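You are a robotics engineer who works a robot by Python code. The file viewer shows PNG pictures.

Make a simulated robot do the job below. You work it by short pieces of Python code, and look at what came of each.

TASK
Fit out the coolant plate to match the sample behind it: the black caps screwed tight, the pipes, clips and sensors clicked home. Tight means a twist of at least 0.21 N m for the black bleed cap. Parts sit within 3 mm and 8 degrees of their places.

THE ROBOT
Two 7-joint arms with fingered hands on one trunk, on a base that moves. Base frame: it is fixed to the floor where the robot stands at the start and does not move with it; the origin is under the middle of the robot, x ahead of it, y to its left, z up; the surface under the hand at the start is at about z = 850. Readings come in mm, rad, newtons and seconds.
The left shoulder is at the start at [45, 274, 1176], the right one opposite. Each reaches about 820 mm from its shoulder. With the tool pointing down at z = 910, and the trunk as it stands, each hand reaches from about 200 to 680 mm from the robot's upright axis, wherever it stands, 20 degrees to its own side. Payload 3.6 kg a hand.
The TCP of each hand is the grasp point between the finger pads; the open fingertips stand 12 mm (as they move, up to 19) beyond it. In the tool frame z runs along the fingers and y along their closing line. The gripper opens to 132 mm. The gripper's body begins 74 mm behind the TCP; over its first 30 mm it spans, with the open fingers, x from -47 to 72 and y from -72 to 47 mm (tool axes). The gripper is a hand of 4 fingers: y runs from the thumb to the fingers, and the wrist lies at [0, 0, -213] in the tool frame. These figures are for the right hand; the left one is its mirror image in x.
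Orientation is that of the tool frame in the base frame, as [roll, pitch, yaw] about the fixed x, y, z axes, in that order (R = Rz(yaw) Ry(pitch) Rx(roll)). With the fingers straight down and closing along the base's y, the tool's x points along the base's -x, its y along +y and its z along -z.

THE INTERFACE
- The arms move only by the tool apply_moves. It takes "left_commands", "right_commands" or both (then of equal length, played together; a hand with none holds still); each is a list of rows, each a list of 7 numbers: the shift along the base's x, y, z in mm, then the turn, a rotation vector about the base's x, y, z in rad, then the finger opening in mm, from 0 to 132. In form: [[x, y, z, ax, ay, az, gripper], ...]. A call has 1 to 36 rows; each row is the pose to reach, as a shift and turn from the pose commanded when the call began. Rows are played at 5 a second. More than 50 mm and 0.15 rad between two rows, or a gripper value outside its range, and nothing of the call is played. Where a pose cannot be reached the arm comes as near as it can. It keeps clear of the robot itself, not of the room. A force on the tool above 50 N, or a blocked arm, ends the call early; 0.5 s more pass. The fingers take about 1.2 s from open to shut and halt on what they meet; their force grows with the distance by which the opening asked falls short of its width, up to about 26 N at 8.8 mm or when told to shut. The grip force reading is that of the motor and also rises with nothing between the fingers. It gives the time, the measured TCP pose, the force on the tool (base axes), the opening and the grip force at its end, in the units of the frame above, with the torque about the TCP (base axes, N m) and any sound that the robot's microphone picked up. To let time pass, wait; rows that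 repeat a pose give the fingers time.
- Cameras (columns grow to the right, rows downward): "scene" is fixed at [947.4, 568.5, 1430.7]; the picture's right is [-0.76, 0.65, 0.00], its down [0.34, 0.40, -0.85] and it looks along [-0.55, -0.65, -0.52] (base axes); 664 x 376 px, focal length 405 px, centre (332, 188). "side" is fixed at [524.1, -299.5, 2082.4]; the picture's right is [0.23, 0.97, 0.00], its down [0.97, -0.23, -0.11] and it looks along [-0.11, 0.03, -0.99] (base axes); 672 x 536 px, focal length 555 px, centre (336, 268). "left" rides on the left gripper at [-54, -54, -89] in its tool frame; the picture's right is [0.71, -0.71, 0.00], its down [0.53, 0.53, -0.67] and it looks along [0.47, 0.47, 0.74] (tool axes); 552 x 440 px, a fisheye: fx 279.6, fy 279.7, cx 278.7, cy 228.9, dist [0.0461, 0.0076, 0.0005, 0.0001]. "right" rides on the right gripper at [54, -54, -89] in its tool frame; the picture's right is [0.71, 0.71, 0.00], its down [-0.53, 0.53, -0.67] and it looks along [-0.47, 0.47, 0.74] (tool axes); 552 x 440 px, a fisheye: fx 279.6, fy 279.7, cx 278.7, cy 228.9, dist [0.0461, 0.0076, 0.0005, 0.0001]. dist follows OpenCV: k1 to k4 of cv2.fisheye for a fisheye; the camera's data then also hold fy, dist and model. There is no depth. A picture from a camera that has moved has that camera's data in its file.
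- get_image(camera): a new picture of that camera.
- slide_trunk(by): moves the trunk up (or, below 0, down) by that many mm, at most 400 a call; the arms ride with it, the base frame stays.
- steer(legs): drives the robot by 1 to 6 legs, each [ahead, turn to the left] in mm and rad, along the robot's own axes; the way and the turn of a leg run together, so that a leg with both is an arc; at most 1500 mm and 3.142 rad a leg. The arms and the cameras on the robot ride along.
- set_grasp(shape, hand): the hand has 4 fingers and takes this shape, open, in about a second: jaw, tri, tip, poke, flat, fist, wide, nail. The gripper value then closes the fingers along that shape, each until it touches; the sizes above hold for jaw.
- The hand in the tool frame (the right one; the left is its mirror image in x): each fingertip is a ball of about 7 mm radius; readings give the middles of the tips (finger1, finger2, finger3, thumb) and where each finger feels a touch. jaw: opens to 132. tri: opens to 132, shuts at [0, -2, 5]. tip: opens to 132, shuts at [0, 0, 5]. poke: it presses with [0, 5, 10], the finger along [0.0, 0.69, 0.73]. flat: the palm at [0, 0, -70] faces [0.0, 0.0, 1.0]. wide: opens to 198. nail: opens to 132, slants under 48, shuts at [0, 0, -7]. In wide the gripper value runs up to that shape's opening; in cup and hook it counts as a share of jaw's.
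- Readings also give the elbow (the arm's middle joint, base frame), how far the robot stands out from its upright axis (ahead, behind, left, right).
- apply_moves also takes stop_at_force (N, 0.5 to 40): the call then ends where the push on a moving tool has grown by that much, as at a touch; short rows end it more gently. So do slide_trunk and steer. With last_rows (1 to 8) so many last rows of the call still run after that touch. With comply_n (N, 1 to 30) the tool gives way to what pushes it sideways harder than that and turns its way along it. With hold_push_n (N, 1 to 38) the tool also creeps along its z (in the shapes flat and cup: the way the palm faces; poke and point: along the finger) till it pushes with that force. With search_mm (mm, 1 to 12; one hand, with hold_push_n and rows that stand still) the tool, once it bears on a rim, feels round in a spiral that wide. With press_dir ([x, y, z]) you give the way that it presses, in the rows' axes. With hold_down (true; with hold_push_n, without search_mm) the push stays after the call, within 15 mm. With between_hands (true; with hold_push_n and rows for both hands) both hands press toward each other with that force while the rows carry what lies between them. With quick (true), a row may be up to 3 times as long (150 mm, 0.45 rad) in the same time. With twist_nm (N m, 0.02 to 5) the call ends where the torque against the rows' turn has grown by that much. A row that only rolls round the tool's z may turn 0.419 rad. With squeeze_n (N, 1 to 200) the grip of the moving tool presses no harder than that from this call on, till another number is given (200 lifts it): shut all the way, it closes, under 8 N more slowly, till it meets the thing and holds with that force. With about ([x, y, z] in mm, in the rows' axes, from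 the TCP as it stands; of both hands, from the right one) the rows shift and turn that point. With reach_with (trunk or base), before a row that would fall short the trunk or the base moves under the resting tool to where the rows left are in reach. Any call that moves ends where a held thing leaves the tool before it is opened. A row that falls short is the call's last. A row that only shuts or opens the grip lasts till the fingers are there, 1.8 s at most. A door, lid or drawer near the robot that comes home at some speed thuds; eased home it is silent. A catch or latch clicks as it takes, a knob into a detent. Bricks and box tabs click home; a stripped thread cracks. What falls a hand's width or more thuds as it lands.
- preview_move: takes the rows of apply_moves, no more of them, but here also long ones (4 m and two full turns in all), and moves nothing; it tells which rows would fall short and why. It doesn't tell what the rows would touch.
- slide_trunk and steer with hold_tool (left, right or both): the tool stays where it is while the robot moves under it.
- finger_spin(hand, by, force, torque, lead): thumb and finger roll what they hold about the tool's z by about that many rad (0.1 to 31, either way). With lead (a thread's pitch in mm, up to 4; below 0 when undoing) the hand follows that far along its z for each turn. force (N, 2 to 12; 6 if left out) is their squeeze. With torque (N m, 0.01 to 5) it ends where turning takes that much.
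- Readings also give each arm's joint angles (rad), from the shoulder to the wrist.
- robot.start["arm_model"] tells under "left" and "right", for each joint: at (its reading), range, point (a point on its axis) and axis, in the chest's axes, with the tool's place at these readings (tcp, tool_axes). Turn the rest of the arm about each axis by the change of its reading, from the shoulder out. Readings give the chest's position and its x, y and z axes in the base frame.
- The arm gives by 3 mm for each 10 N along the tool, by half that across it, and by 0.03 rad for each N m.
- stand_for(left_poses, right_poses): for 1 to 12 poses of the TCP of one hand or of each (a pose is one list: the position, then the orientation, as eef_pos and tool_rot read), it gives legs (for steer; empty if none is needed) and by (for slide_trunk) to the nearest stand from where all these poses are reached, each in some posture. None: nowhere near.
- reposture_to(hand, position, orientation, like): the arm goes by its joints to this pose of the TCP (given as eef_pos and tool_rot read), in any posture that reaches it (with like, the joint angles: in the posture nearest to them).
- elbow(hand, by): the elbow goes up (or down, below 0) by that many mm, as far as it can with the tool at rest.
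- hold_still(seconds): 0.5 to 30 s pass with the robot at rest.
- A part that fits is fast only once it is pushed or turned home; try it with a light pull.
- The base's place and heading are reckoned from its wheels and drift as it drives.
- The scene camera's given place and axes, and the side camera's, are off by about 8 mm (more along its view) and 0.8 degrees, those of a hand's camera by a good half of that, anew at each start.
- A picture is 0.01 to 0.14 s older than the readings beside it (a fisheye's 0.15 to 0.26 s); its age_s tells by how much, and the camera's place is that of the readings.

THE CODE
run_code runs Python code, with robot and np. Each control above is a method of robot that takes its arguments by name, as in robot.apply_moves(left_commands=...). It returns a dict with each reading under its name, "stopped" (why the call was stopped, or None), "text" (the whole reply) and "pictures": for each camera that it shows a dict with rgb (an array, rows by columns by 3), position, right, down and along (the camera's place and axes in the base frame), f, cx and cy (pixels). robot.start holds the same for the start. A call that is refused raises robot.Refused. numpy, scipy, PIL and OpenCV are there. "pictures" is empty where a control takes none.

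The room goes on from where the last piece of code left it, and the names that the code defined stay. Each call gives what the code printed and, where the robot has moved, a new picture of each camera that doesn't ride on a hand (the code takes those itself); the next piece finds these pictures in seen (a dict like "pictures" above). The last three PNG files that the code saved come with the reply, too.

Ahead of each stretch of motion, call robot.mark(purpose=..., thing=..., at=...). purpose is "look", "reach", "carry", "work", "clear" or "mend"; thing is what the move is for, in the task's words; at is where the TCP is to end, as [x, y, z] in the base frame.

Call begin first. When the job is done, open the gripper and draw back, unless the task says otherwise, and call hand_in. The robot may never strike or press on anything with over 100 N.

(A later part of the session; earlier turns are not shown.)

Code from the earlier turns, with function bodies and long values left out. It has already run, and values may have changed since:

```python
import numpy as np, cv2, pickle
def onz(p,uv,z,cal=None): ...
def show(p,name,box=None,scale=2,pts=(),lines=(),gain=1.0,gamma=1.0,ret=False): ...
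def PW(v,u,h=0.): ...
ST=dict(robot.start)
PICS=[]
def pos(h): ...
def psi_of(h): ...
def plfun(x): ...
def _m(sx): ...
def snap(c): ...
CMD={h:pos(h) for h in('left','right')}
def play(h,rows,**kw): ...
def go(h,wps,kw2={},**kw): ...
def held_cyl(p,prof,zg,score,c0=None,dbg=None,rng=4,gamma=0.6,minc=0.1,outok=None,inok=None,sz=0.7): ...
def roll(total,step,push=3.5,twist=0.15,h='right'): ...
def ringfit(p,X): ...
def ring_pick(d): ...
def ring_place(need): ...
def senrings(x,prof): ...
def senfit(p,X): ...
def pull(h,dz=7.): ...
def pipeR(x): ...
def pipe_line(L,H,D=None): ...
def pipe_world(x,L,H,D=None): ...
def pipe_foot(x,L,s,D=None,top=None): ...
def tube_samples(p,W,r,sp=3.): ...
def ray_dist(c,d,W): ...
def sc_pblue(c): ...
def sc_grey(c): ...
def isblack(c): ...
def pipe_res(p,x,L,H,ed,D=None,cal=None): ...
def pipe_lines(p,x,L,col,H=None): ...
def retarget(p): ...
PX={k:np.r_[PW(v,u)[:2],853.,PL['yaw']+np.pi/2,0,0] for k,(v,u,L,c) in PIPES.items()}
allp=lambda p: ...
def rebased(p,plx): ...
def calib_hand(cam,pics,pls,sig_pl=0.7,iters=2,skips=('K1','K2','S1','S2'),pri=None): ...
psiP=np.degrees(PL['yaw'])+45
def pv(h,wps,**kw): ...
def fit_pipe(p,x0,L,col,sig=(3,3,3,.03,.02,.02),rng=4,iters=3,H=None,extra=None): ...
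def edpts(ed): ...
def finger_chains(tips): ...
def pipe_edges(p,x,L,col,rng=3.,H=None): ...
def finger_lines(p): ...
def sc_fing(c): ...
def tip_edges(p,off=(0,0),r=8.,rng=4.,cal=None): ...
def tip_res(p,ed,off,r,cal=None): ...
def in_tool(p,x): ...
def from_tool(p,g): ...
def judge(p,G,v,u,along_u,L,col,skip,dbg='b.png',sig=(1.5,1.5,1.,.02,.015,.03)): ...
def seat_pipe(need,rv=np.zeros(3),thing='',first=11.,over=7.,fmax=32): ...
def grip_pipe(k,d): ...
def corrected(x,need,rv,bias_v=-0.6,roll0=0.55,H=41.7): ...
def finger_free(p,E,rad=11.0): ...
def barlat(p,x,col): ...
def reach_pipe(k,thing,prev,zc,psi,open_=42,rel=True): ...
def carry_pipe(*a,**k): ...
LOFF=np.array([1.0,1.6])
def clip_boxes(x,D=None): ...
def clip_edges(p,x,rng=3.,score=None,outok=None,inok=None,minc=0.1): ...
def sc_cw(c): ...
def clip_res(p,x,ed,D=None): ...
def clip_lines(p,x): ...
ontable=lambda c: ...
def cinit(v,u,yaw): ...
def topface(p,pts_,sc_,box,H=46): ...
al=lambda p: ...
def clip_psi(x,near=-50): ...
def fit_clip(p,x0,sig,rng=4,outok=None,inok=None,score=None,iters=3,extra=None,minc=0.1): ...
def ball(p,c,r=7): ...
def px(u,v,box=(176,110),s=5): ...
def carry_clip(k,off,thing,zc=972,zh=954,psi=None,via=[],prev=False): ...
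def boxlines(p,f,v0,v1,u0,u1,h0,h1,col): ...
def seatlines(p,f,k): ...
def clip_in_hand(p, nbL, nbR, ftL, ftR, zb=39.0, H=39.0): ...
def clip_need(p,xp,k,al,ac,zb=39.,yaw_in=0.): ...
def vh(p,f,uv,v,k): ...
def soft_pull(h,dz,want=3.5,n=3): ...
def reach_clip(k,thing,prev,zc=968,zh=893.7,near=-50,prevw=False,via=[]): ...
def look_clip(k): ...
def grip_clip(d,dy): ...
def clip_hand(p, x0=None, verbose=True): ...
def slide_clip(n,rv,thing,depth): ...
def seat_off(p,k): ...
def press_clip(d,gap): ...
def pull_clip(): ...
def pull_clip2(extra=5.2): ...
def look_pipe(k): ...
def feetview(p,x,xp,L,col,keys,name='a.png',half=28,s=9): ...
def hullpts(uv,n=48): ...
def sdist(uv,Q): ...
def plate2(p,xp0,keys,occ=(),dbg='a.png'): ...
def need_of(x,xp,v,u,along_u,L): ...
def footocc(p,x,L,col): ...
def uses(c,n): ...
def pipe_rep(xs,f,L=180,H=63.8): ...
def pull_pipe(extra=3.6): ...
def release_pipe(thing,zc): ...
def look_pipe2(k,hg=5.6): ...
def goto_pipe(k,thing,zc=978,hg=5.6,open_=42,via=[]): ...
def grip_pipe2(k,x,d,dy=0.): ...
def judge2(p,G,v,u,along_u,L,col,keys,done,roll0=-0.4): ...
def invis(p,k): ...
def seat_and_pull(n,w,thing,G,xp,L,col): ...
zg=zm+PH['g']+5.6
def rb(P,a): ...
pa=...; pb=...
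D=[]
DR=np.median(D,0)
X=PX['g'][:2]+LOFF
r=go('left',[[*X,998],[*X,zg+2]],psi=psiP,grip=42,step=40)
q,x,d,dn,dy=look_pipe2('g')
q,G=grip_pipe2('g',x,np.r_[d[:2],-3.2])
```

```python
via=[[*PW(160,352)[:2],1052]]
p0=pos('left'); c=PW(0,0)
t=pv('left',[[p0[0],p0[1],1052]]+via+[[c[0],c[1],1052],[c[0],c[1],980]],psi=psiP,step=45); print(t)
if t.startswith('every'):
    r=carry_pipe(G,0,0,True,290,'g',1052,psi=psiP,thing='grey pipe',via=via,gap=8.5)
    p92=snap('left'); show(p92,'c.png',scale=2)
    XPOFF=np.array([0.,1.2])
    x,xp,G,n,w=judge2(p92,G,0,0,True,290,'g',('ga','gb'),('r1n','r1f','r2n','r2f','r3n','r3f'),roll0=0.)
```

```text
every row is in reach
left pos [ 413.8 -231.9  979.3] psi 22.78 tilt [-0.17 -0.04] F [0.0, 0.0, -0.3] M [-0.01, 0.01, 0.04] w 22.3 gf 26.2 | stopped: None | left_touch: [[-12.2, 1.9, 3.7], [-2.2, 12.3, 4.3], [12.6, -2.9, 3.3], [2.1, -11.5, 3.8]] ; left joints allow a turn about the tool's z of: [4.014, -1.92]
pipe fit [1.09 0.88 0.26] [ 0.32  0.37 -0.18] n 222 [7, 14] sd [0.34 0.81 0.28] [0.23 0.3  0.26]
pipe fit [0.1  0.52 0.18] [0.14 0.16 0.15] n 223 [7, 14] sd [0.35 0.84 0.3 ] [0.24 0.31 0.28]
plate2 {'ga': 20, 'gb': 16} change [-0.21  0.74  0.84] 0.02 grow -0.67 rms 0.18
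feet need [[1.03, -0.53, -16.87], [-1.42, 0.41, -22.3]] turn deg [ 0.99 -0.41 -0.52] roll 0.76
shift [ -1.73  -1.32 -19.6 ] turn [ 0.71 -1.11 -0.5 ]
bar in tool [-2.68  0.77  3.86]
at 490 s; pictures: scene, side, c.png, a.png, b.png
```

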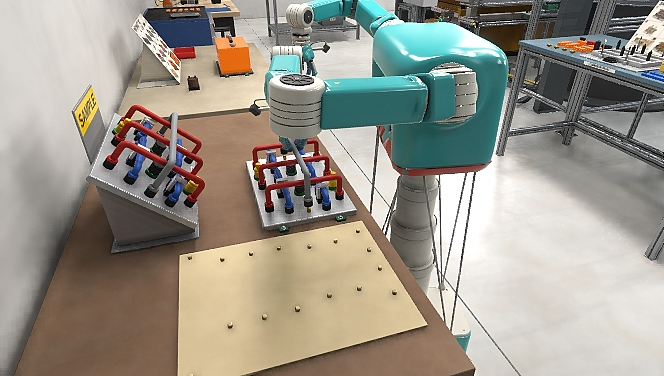

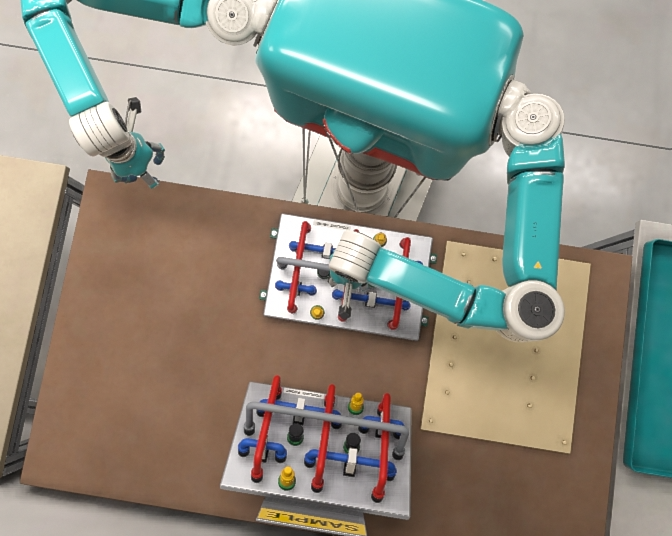

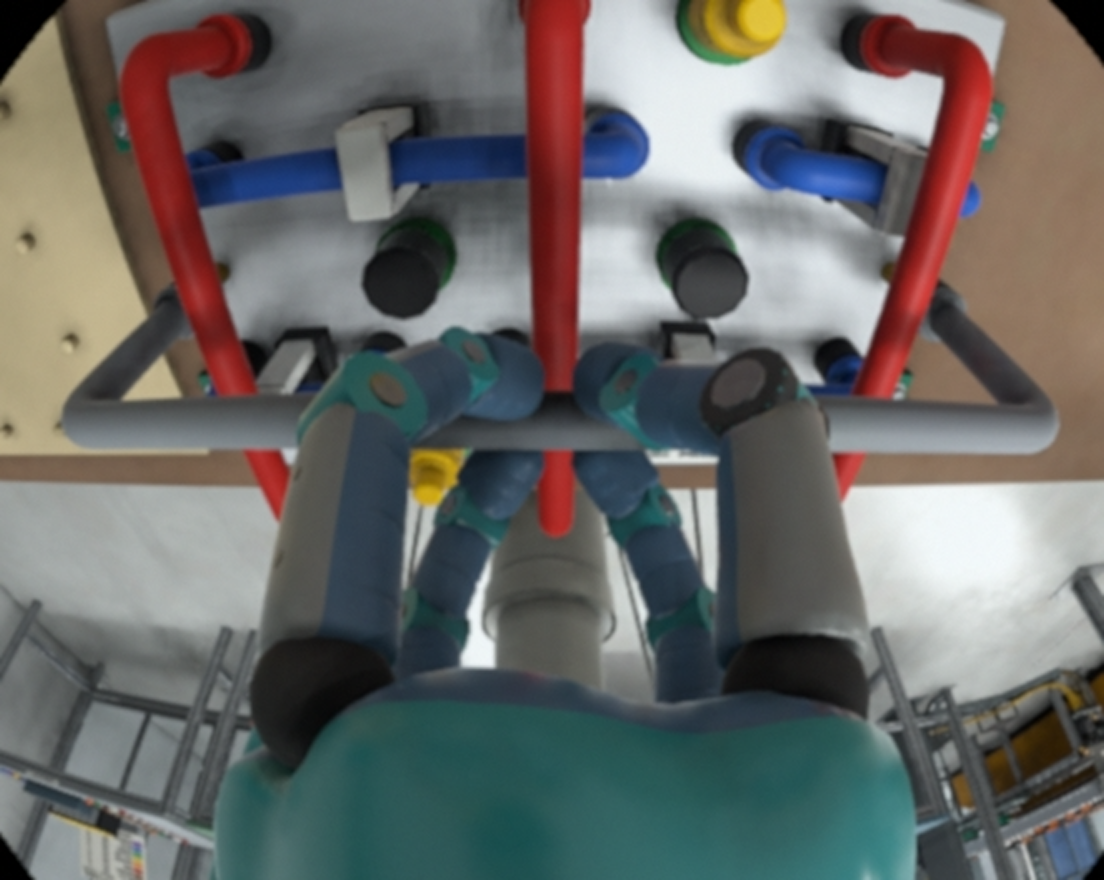

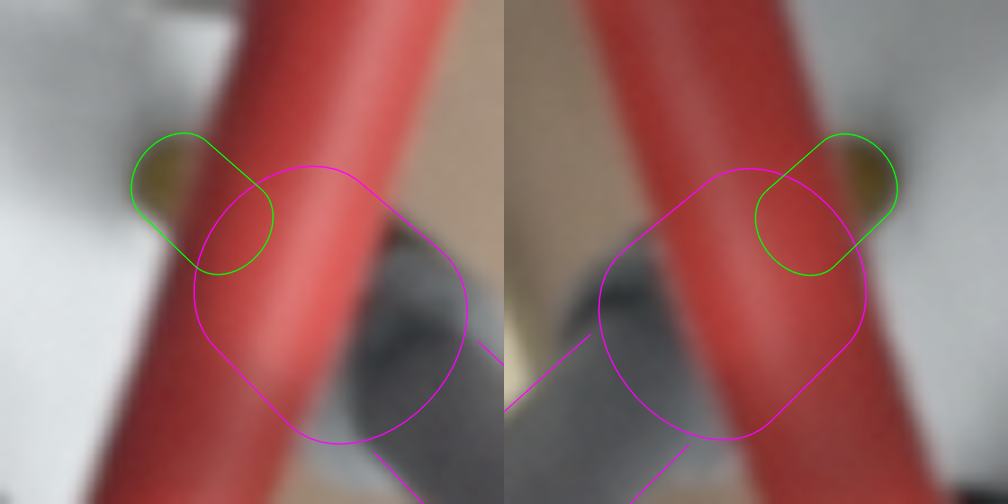

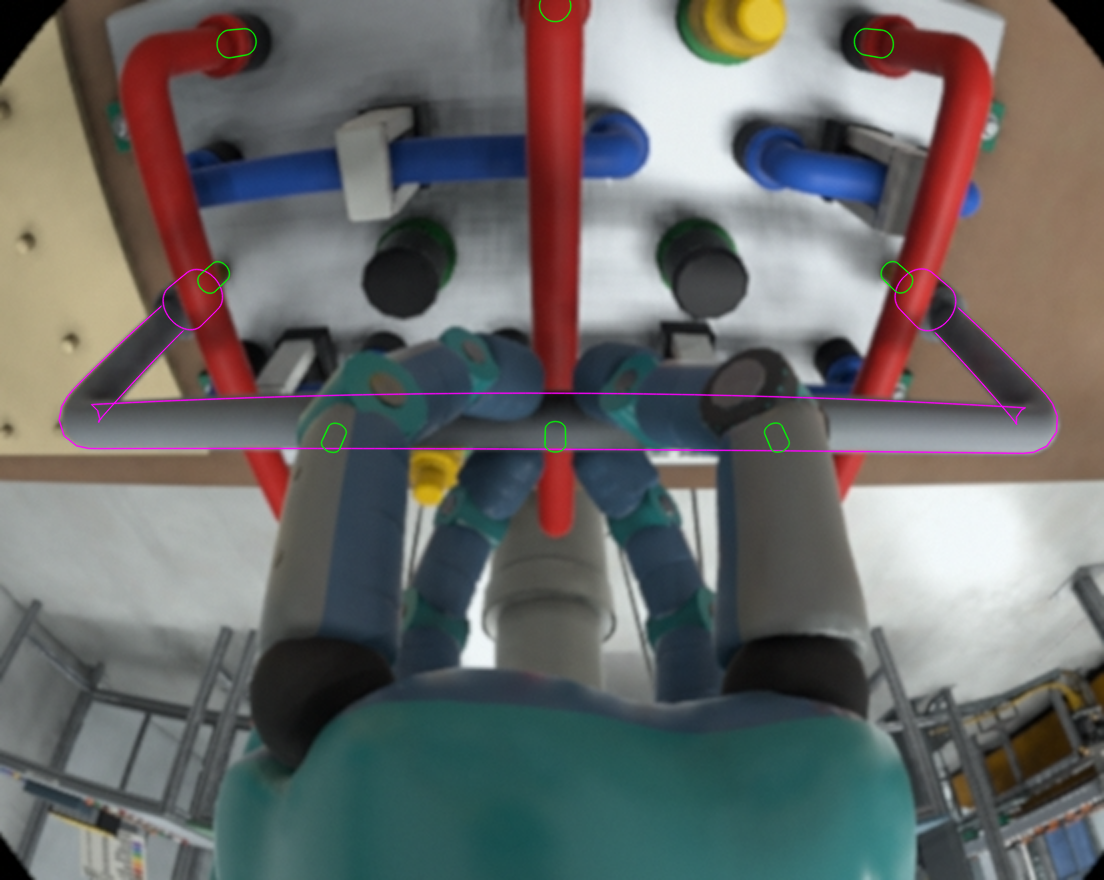

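```python
xg=from_tool(q,G)
for rg in (5,4,3): xg,ed=fit_pipe(q,xg,290,'g',sig=(5,5,5,.05,.05,.05),rng=rg)
G0=in_tool(q,xg); x0=from_tool(p92,G0); print(G0[0],np.degrees(x0[3:]))
f=plfun(xp)
reds=[]
for u in (-110,0,110): reds+=pipe_lines(p92,np.r_[f(0,u,0),xp[2],0,0],180,'r')
from PIL import Image
def two(pA,xA,pB,xB,box,name,s=7):
    show(pA,name,box=box,scale=s,gamma=0.7,lines=pipe_lines(pA,xA,290,'g')); a=Image.open(name).copy()
    show(pB,name,box=box,scale=s,gamma=0.7,lines=pipe_lines(pB,xB,290,'g')); b=Image.open(name).copy()
    o=Image.new('RGB',(a.width*2,a.height)); o.paste(a,(0,0)); o.paste(b,(a.width,0)); o.save(name)
two(q,xg,p92,x0,(25,128,120,232),'a.png',6)
two(q,xg,p92,x0,(440,128,535,232),'b.png',6)
show(p92,'c.png',scale=2,lines=reds)
need,rv=need_of(x0,xp,0,0,True,290)
```

```text
pipe fit [-1.18 -1.39 -0.46] [-0.45 -0.53  0.03] n 215 [43, 46] sd [0.23 0.42 0.22] [0.14 0.22 0.16]
pipe fit [-0.03 -0.    0.04] [-0.01 -0.01  0.05] n 216 [43, 46] sd [0.23 0.43 0.22] [0.14 0.23 0.16]
pipe fit [ 0.03 -0.01 -0.04] [ 0.    0.   -0.05] n 216 [43, 46] sd [0.23 0.42 0.22] [0.14 0.22 0.16]
[ 0.69492982 -0.47756883 93.25767735] [67.7233358   0.5401344   0.78726902]
feet need [[1.14, 1.29, -17.77], [0.83, 1.4, -20.5]] turn deg [ 0.5  -0.21 -0.06] roll 0.79
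at 490 s; pictures: a.png, b.png, c.png
```

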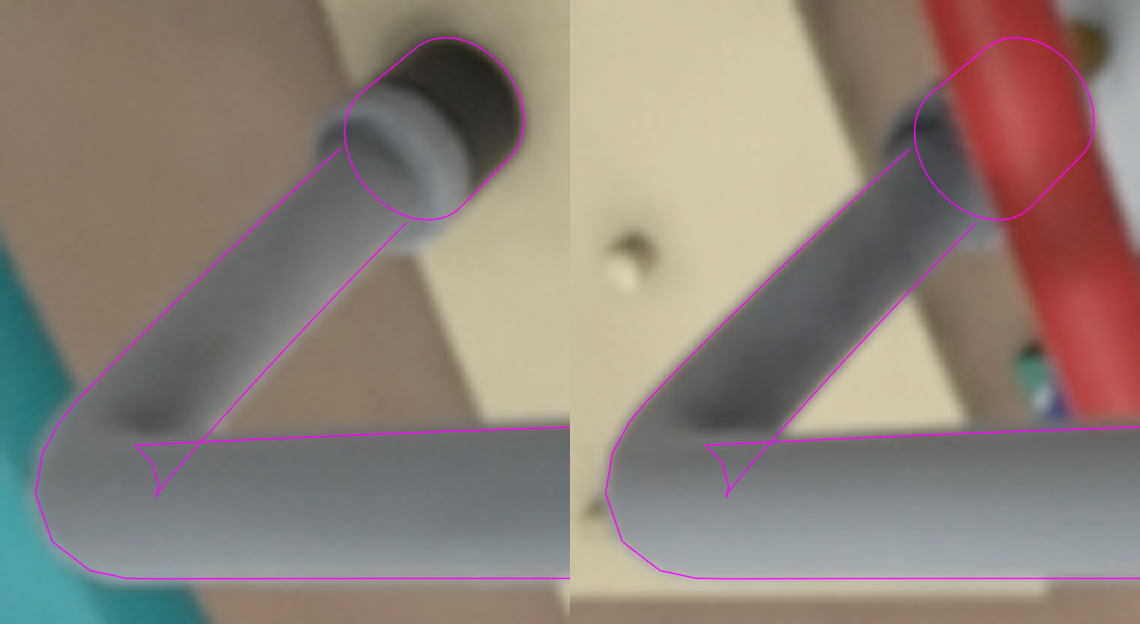

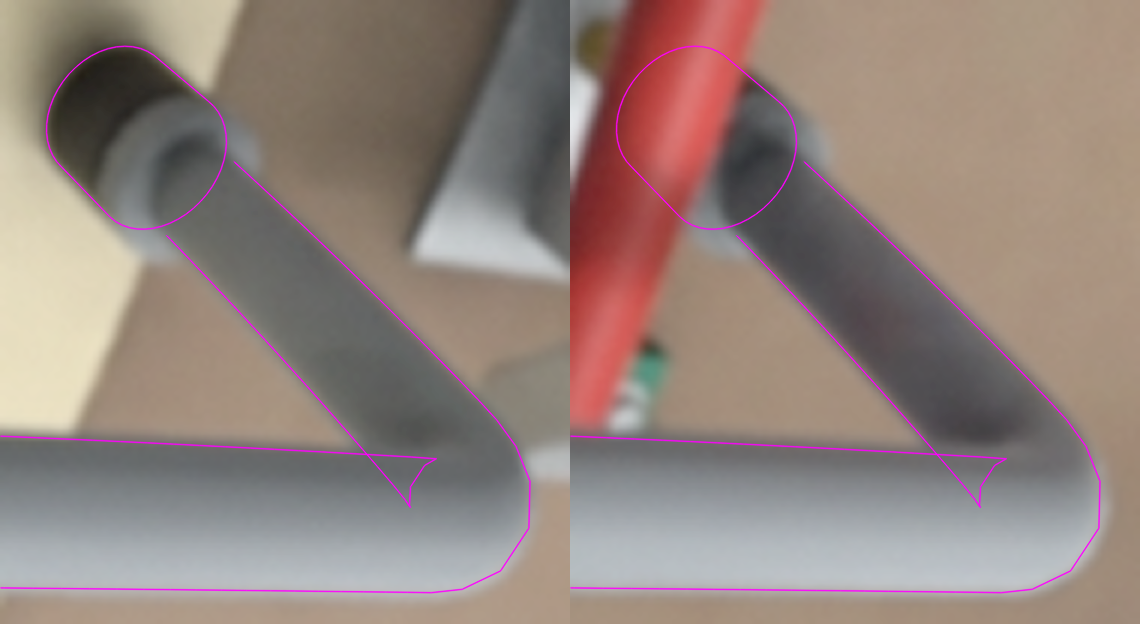

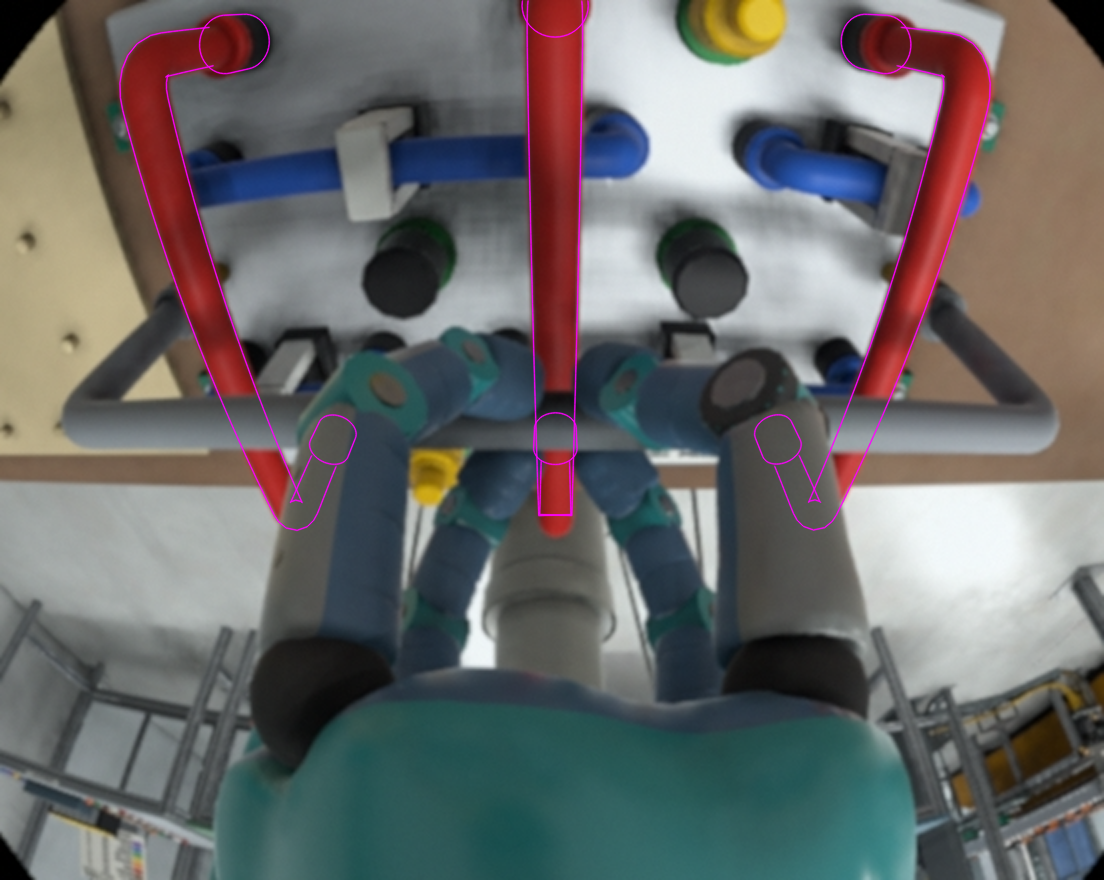

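```python
assert PICS[-1] is p92
n,w=corrected(x0,need,rv,bias_v=-0.2,roll0=0.)
r=seat_pipe(n,w,'grey pipe')
p93=snap('left'); xx=from_tool(p93,G0); pipe_rep(xx,plfun(xp),290,89)
show(p93,'a.png',scale=2,lines=pipe_lines(p93,xx,290,'g'))
if r.get('heard')=='snap':
    r=pull_pipe(3.8)
    if not r.get('heard') and r['left_mean force'][2]>-2.3:
        s=min(1.6,(3.8+r['left_mean force'][2])*0.35)
        r=play('left',[[0,0,z,0,0,0,12] for z in (s/2,s,s,s)],check=False); print('pull',r.get('left_mean force'),'heard',r.get('heard'))
```

```text
shift [ -0.35   0.94 -19.12] turn [ 0.2  -0.93 -0.06]
left pos [ 413.9 -232.3  967.6] psi 22.32 tilt [0.83 0.24] F [-0.4, -1.3, 0.8] M [0.01, 0.03, 0.05] w 22.4 gf 25.8 | stopped: None | left_touch: [[-11.9, 1.9, 3.4], [-2.1, 12.4, 3.7], [11.4, -2.4, 3.9], [2.4, -11.3, 4.0]] ; left joints allow a turn about the tool's z of: [4.014, -1.92]
left pos [ 413.6 -232.9  959.2] psi 22.43 tilt [ 1.09 -0.08] F [1.1, 0.3, 11.4] M [0.01, 0.01, 0.07] w 22.7 gf 26.2 | stopped: None | left_touch: [[-12.4, 1.5, 3.3], [-2.2, 12.3, 3.8], [12.1, -2.1, 3.8], [1.9, -12.1, 2.5]] ; left joints allow a turn about the tool's z of: [4.014, -1.92] ; heard: snap
home expected 960.2 now 959.2
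foot v,u,h 2.4 143.1 -1.2  top 1.8 143.2 87.8
foot v,u,h 1.0 -146.9 -0.7  top 0.4 -146.8 88.3
left pos [ 413.6 -231.9  959.9] psi 22.38 tilt [0.92 0.03] F [0.0, -0.7, -6.2] M [0.0, 0.03, 0.04] w 22.8 gf 26.1 | stopped: None | left_touch: [[-11.7, 1.5, 3.3], [-1.5, 12.4, 3.3], [11.9, -1.7, 4.1], [2.3, -12.3, 3.7]] ; left joints allow a turn about the tool's z of: [4.014, -1.92]
pull [-0.15, -1.44, -5.45] heard None
at 495 s; pictures: scene, side, a.png
```

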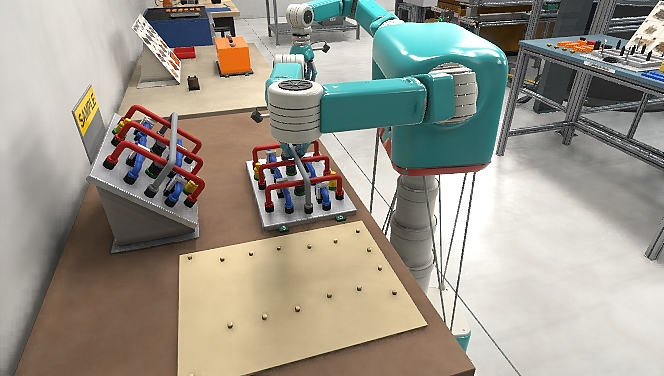

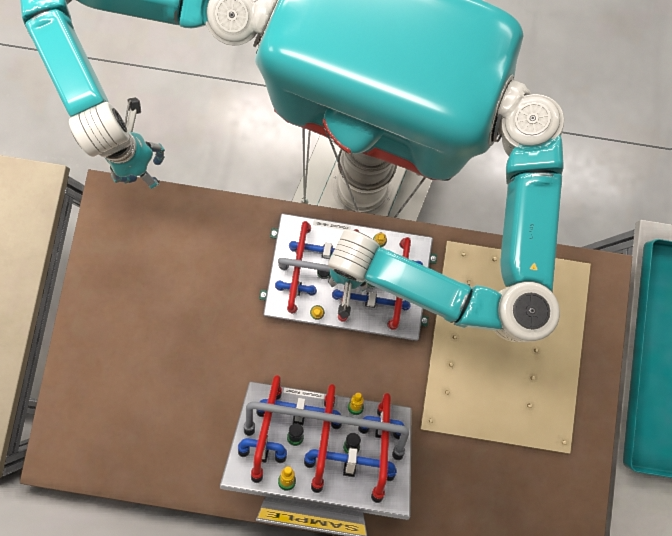

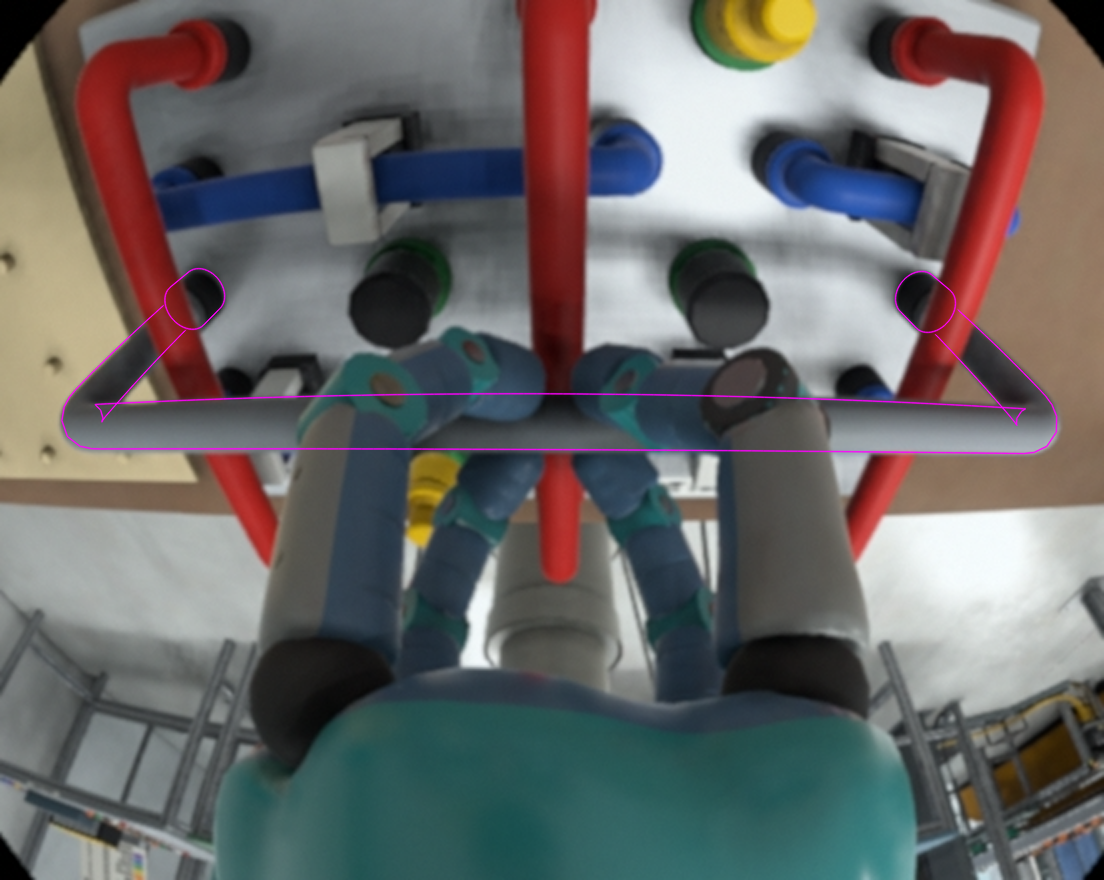

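```python
parkL=np.r_[PW(10,290)[:2],1070.]
robot.mark(purpose='clear',thing='grey pipe',at=list(parkL))
r=play('left',[[0,0,-2.3,0,0,0,12],[0,0,-2.3,0,0,0,40]],check=False); print('heard:',r.get('heard'))
if not r.get('heard'):
    p0=pos('left')
    r=go('left',[[p0[0],p0[1],1030],parkL],psi=psiP+25,grip=70,turn=(0.3,1),gspan=(0.3,0.8),step=45); print('heard:',r.get('heard'))
    sd=snap('side'); sc=snap('scene'); pl_=snap('left')
    show(sd,'a.png',box=(205,195,455,530),scale=4)
    show(sc,'b.png',box=(75,90,375,260),scale=4)
    show(pl_,'c.png',scale=2)
```

```text
left pos [ 413.1 -231.4  958.4] psi 22.26 tilt [ 0.94 -0.02] F [-0.9, 0.1, 0.0] M [0.02, 0.0, -0.01] w 40.2 gf 0.1 | stopped: None | left joints allow a turn about the tool's z of: [4.014, -1.92]
heard: None
left pos [ 534.1   31.1 1070.5] psi 48.05 tilt [ 0.19 -0.09] F [0.4, 1.3, 0.2] M [0.01, 0.0, -0.02] w 69.6 gf 0.1 | stopped: None | left joints allow a turn about the tool's z of: [3.84, -2.094]
heard: None
at 499 s; pictures: scene, side, a.png, b.png, c.png
```

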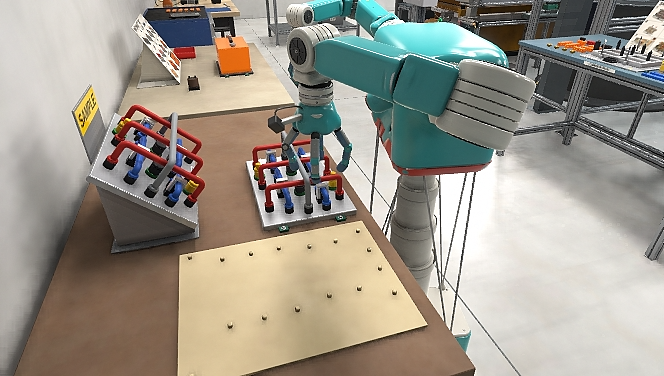

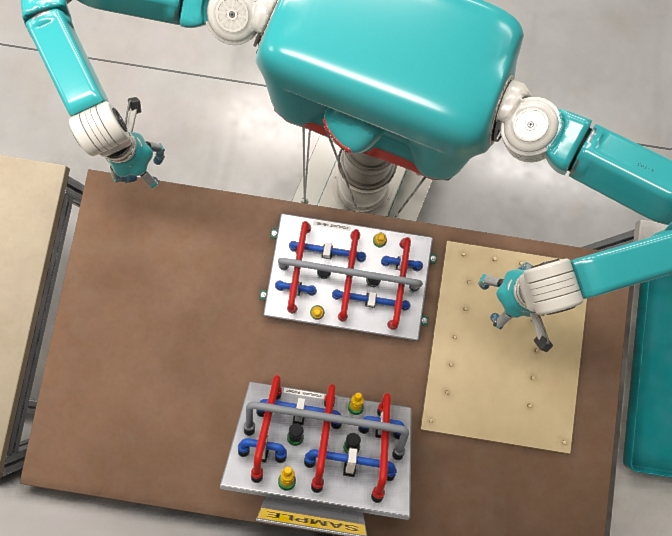

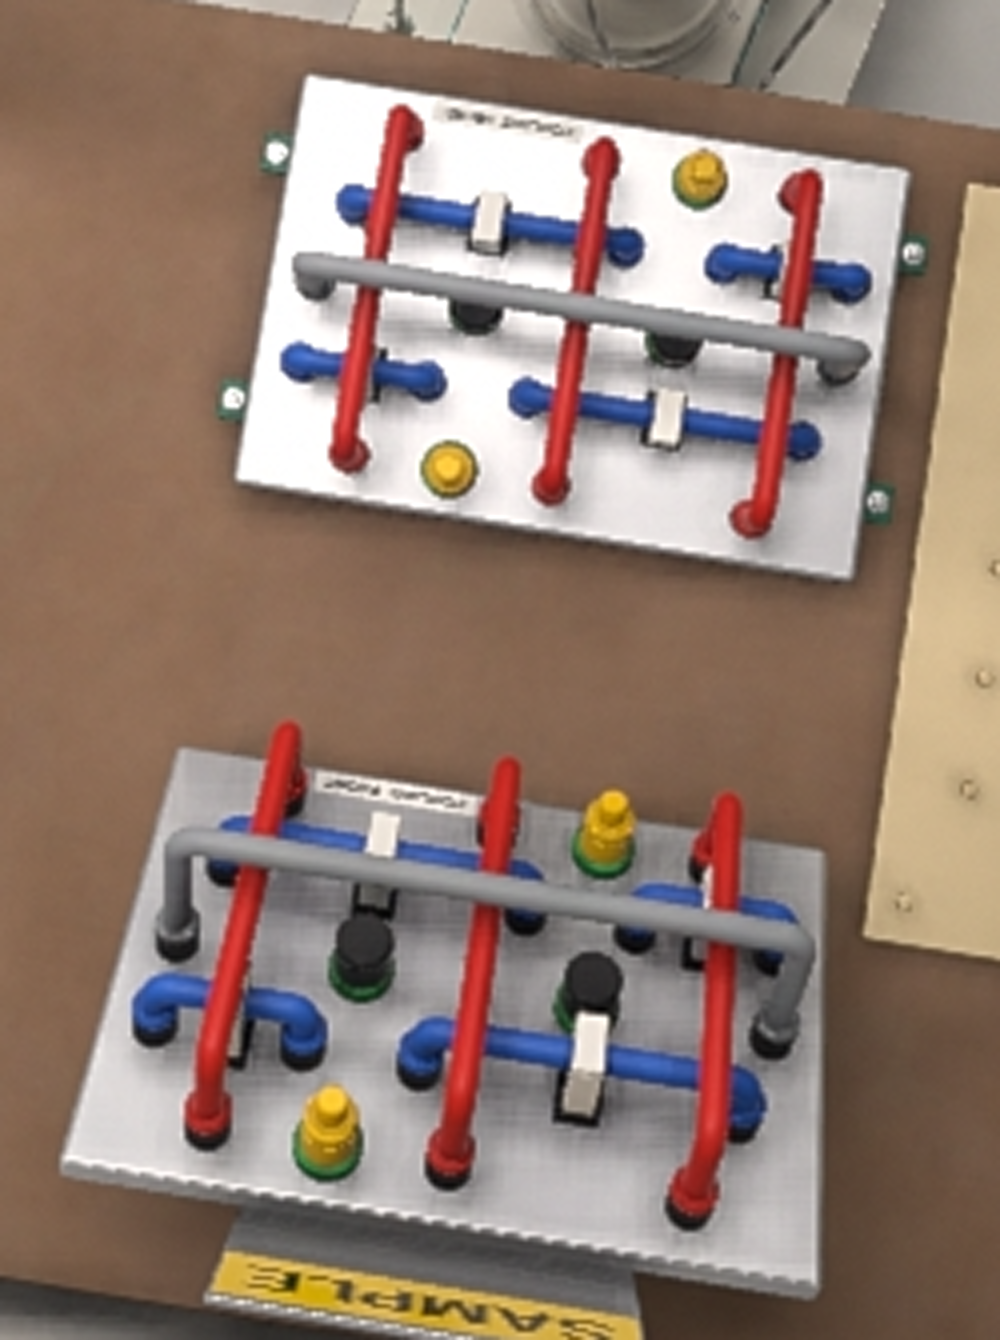

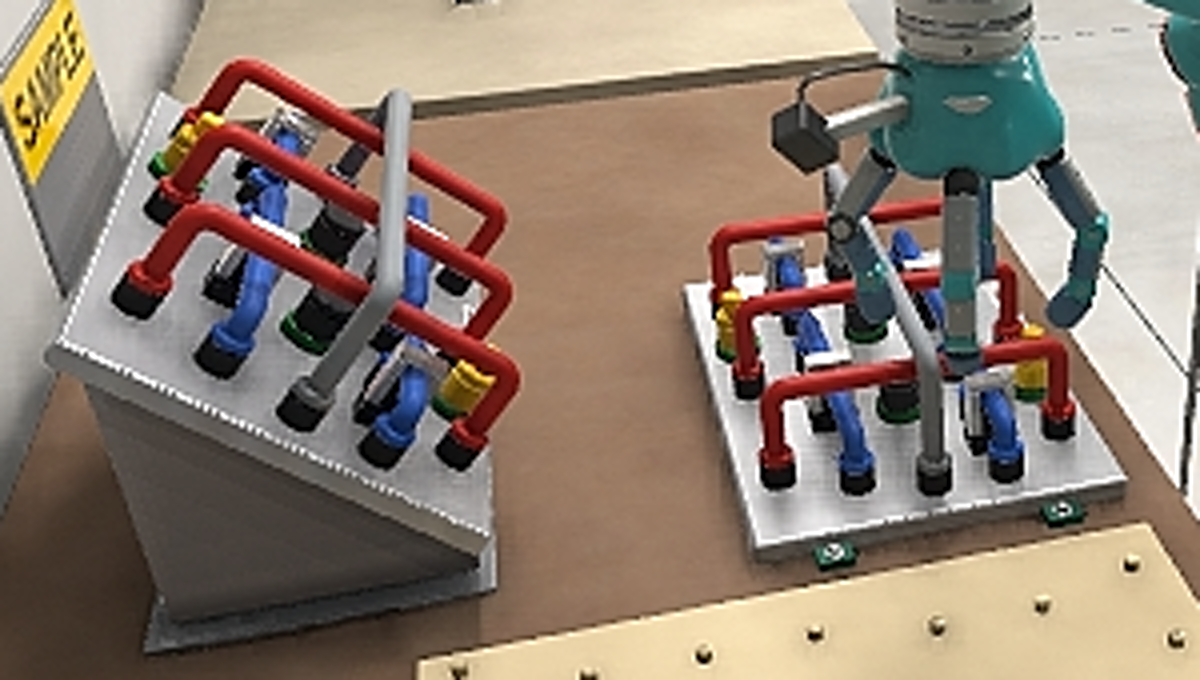

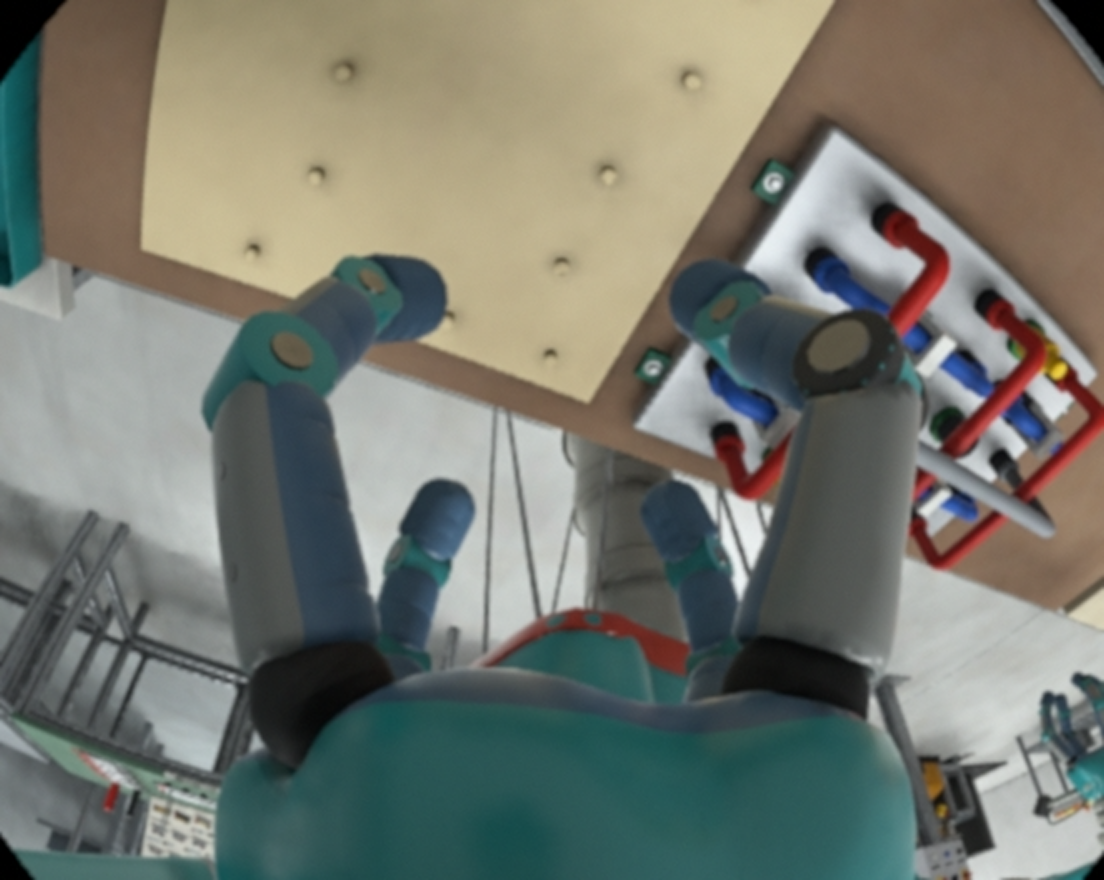

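Request:
hand_in()

```text
Handed in.
```

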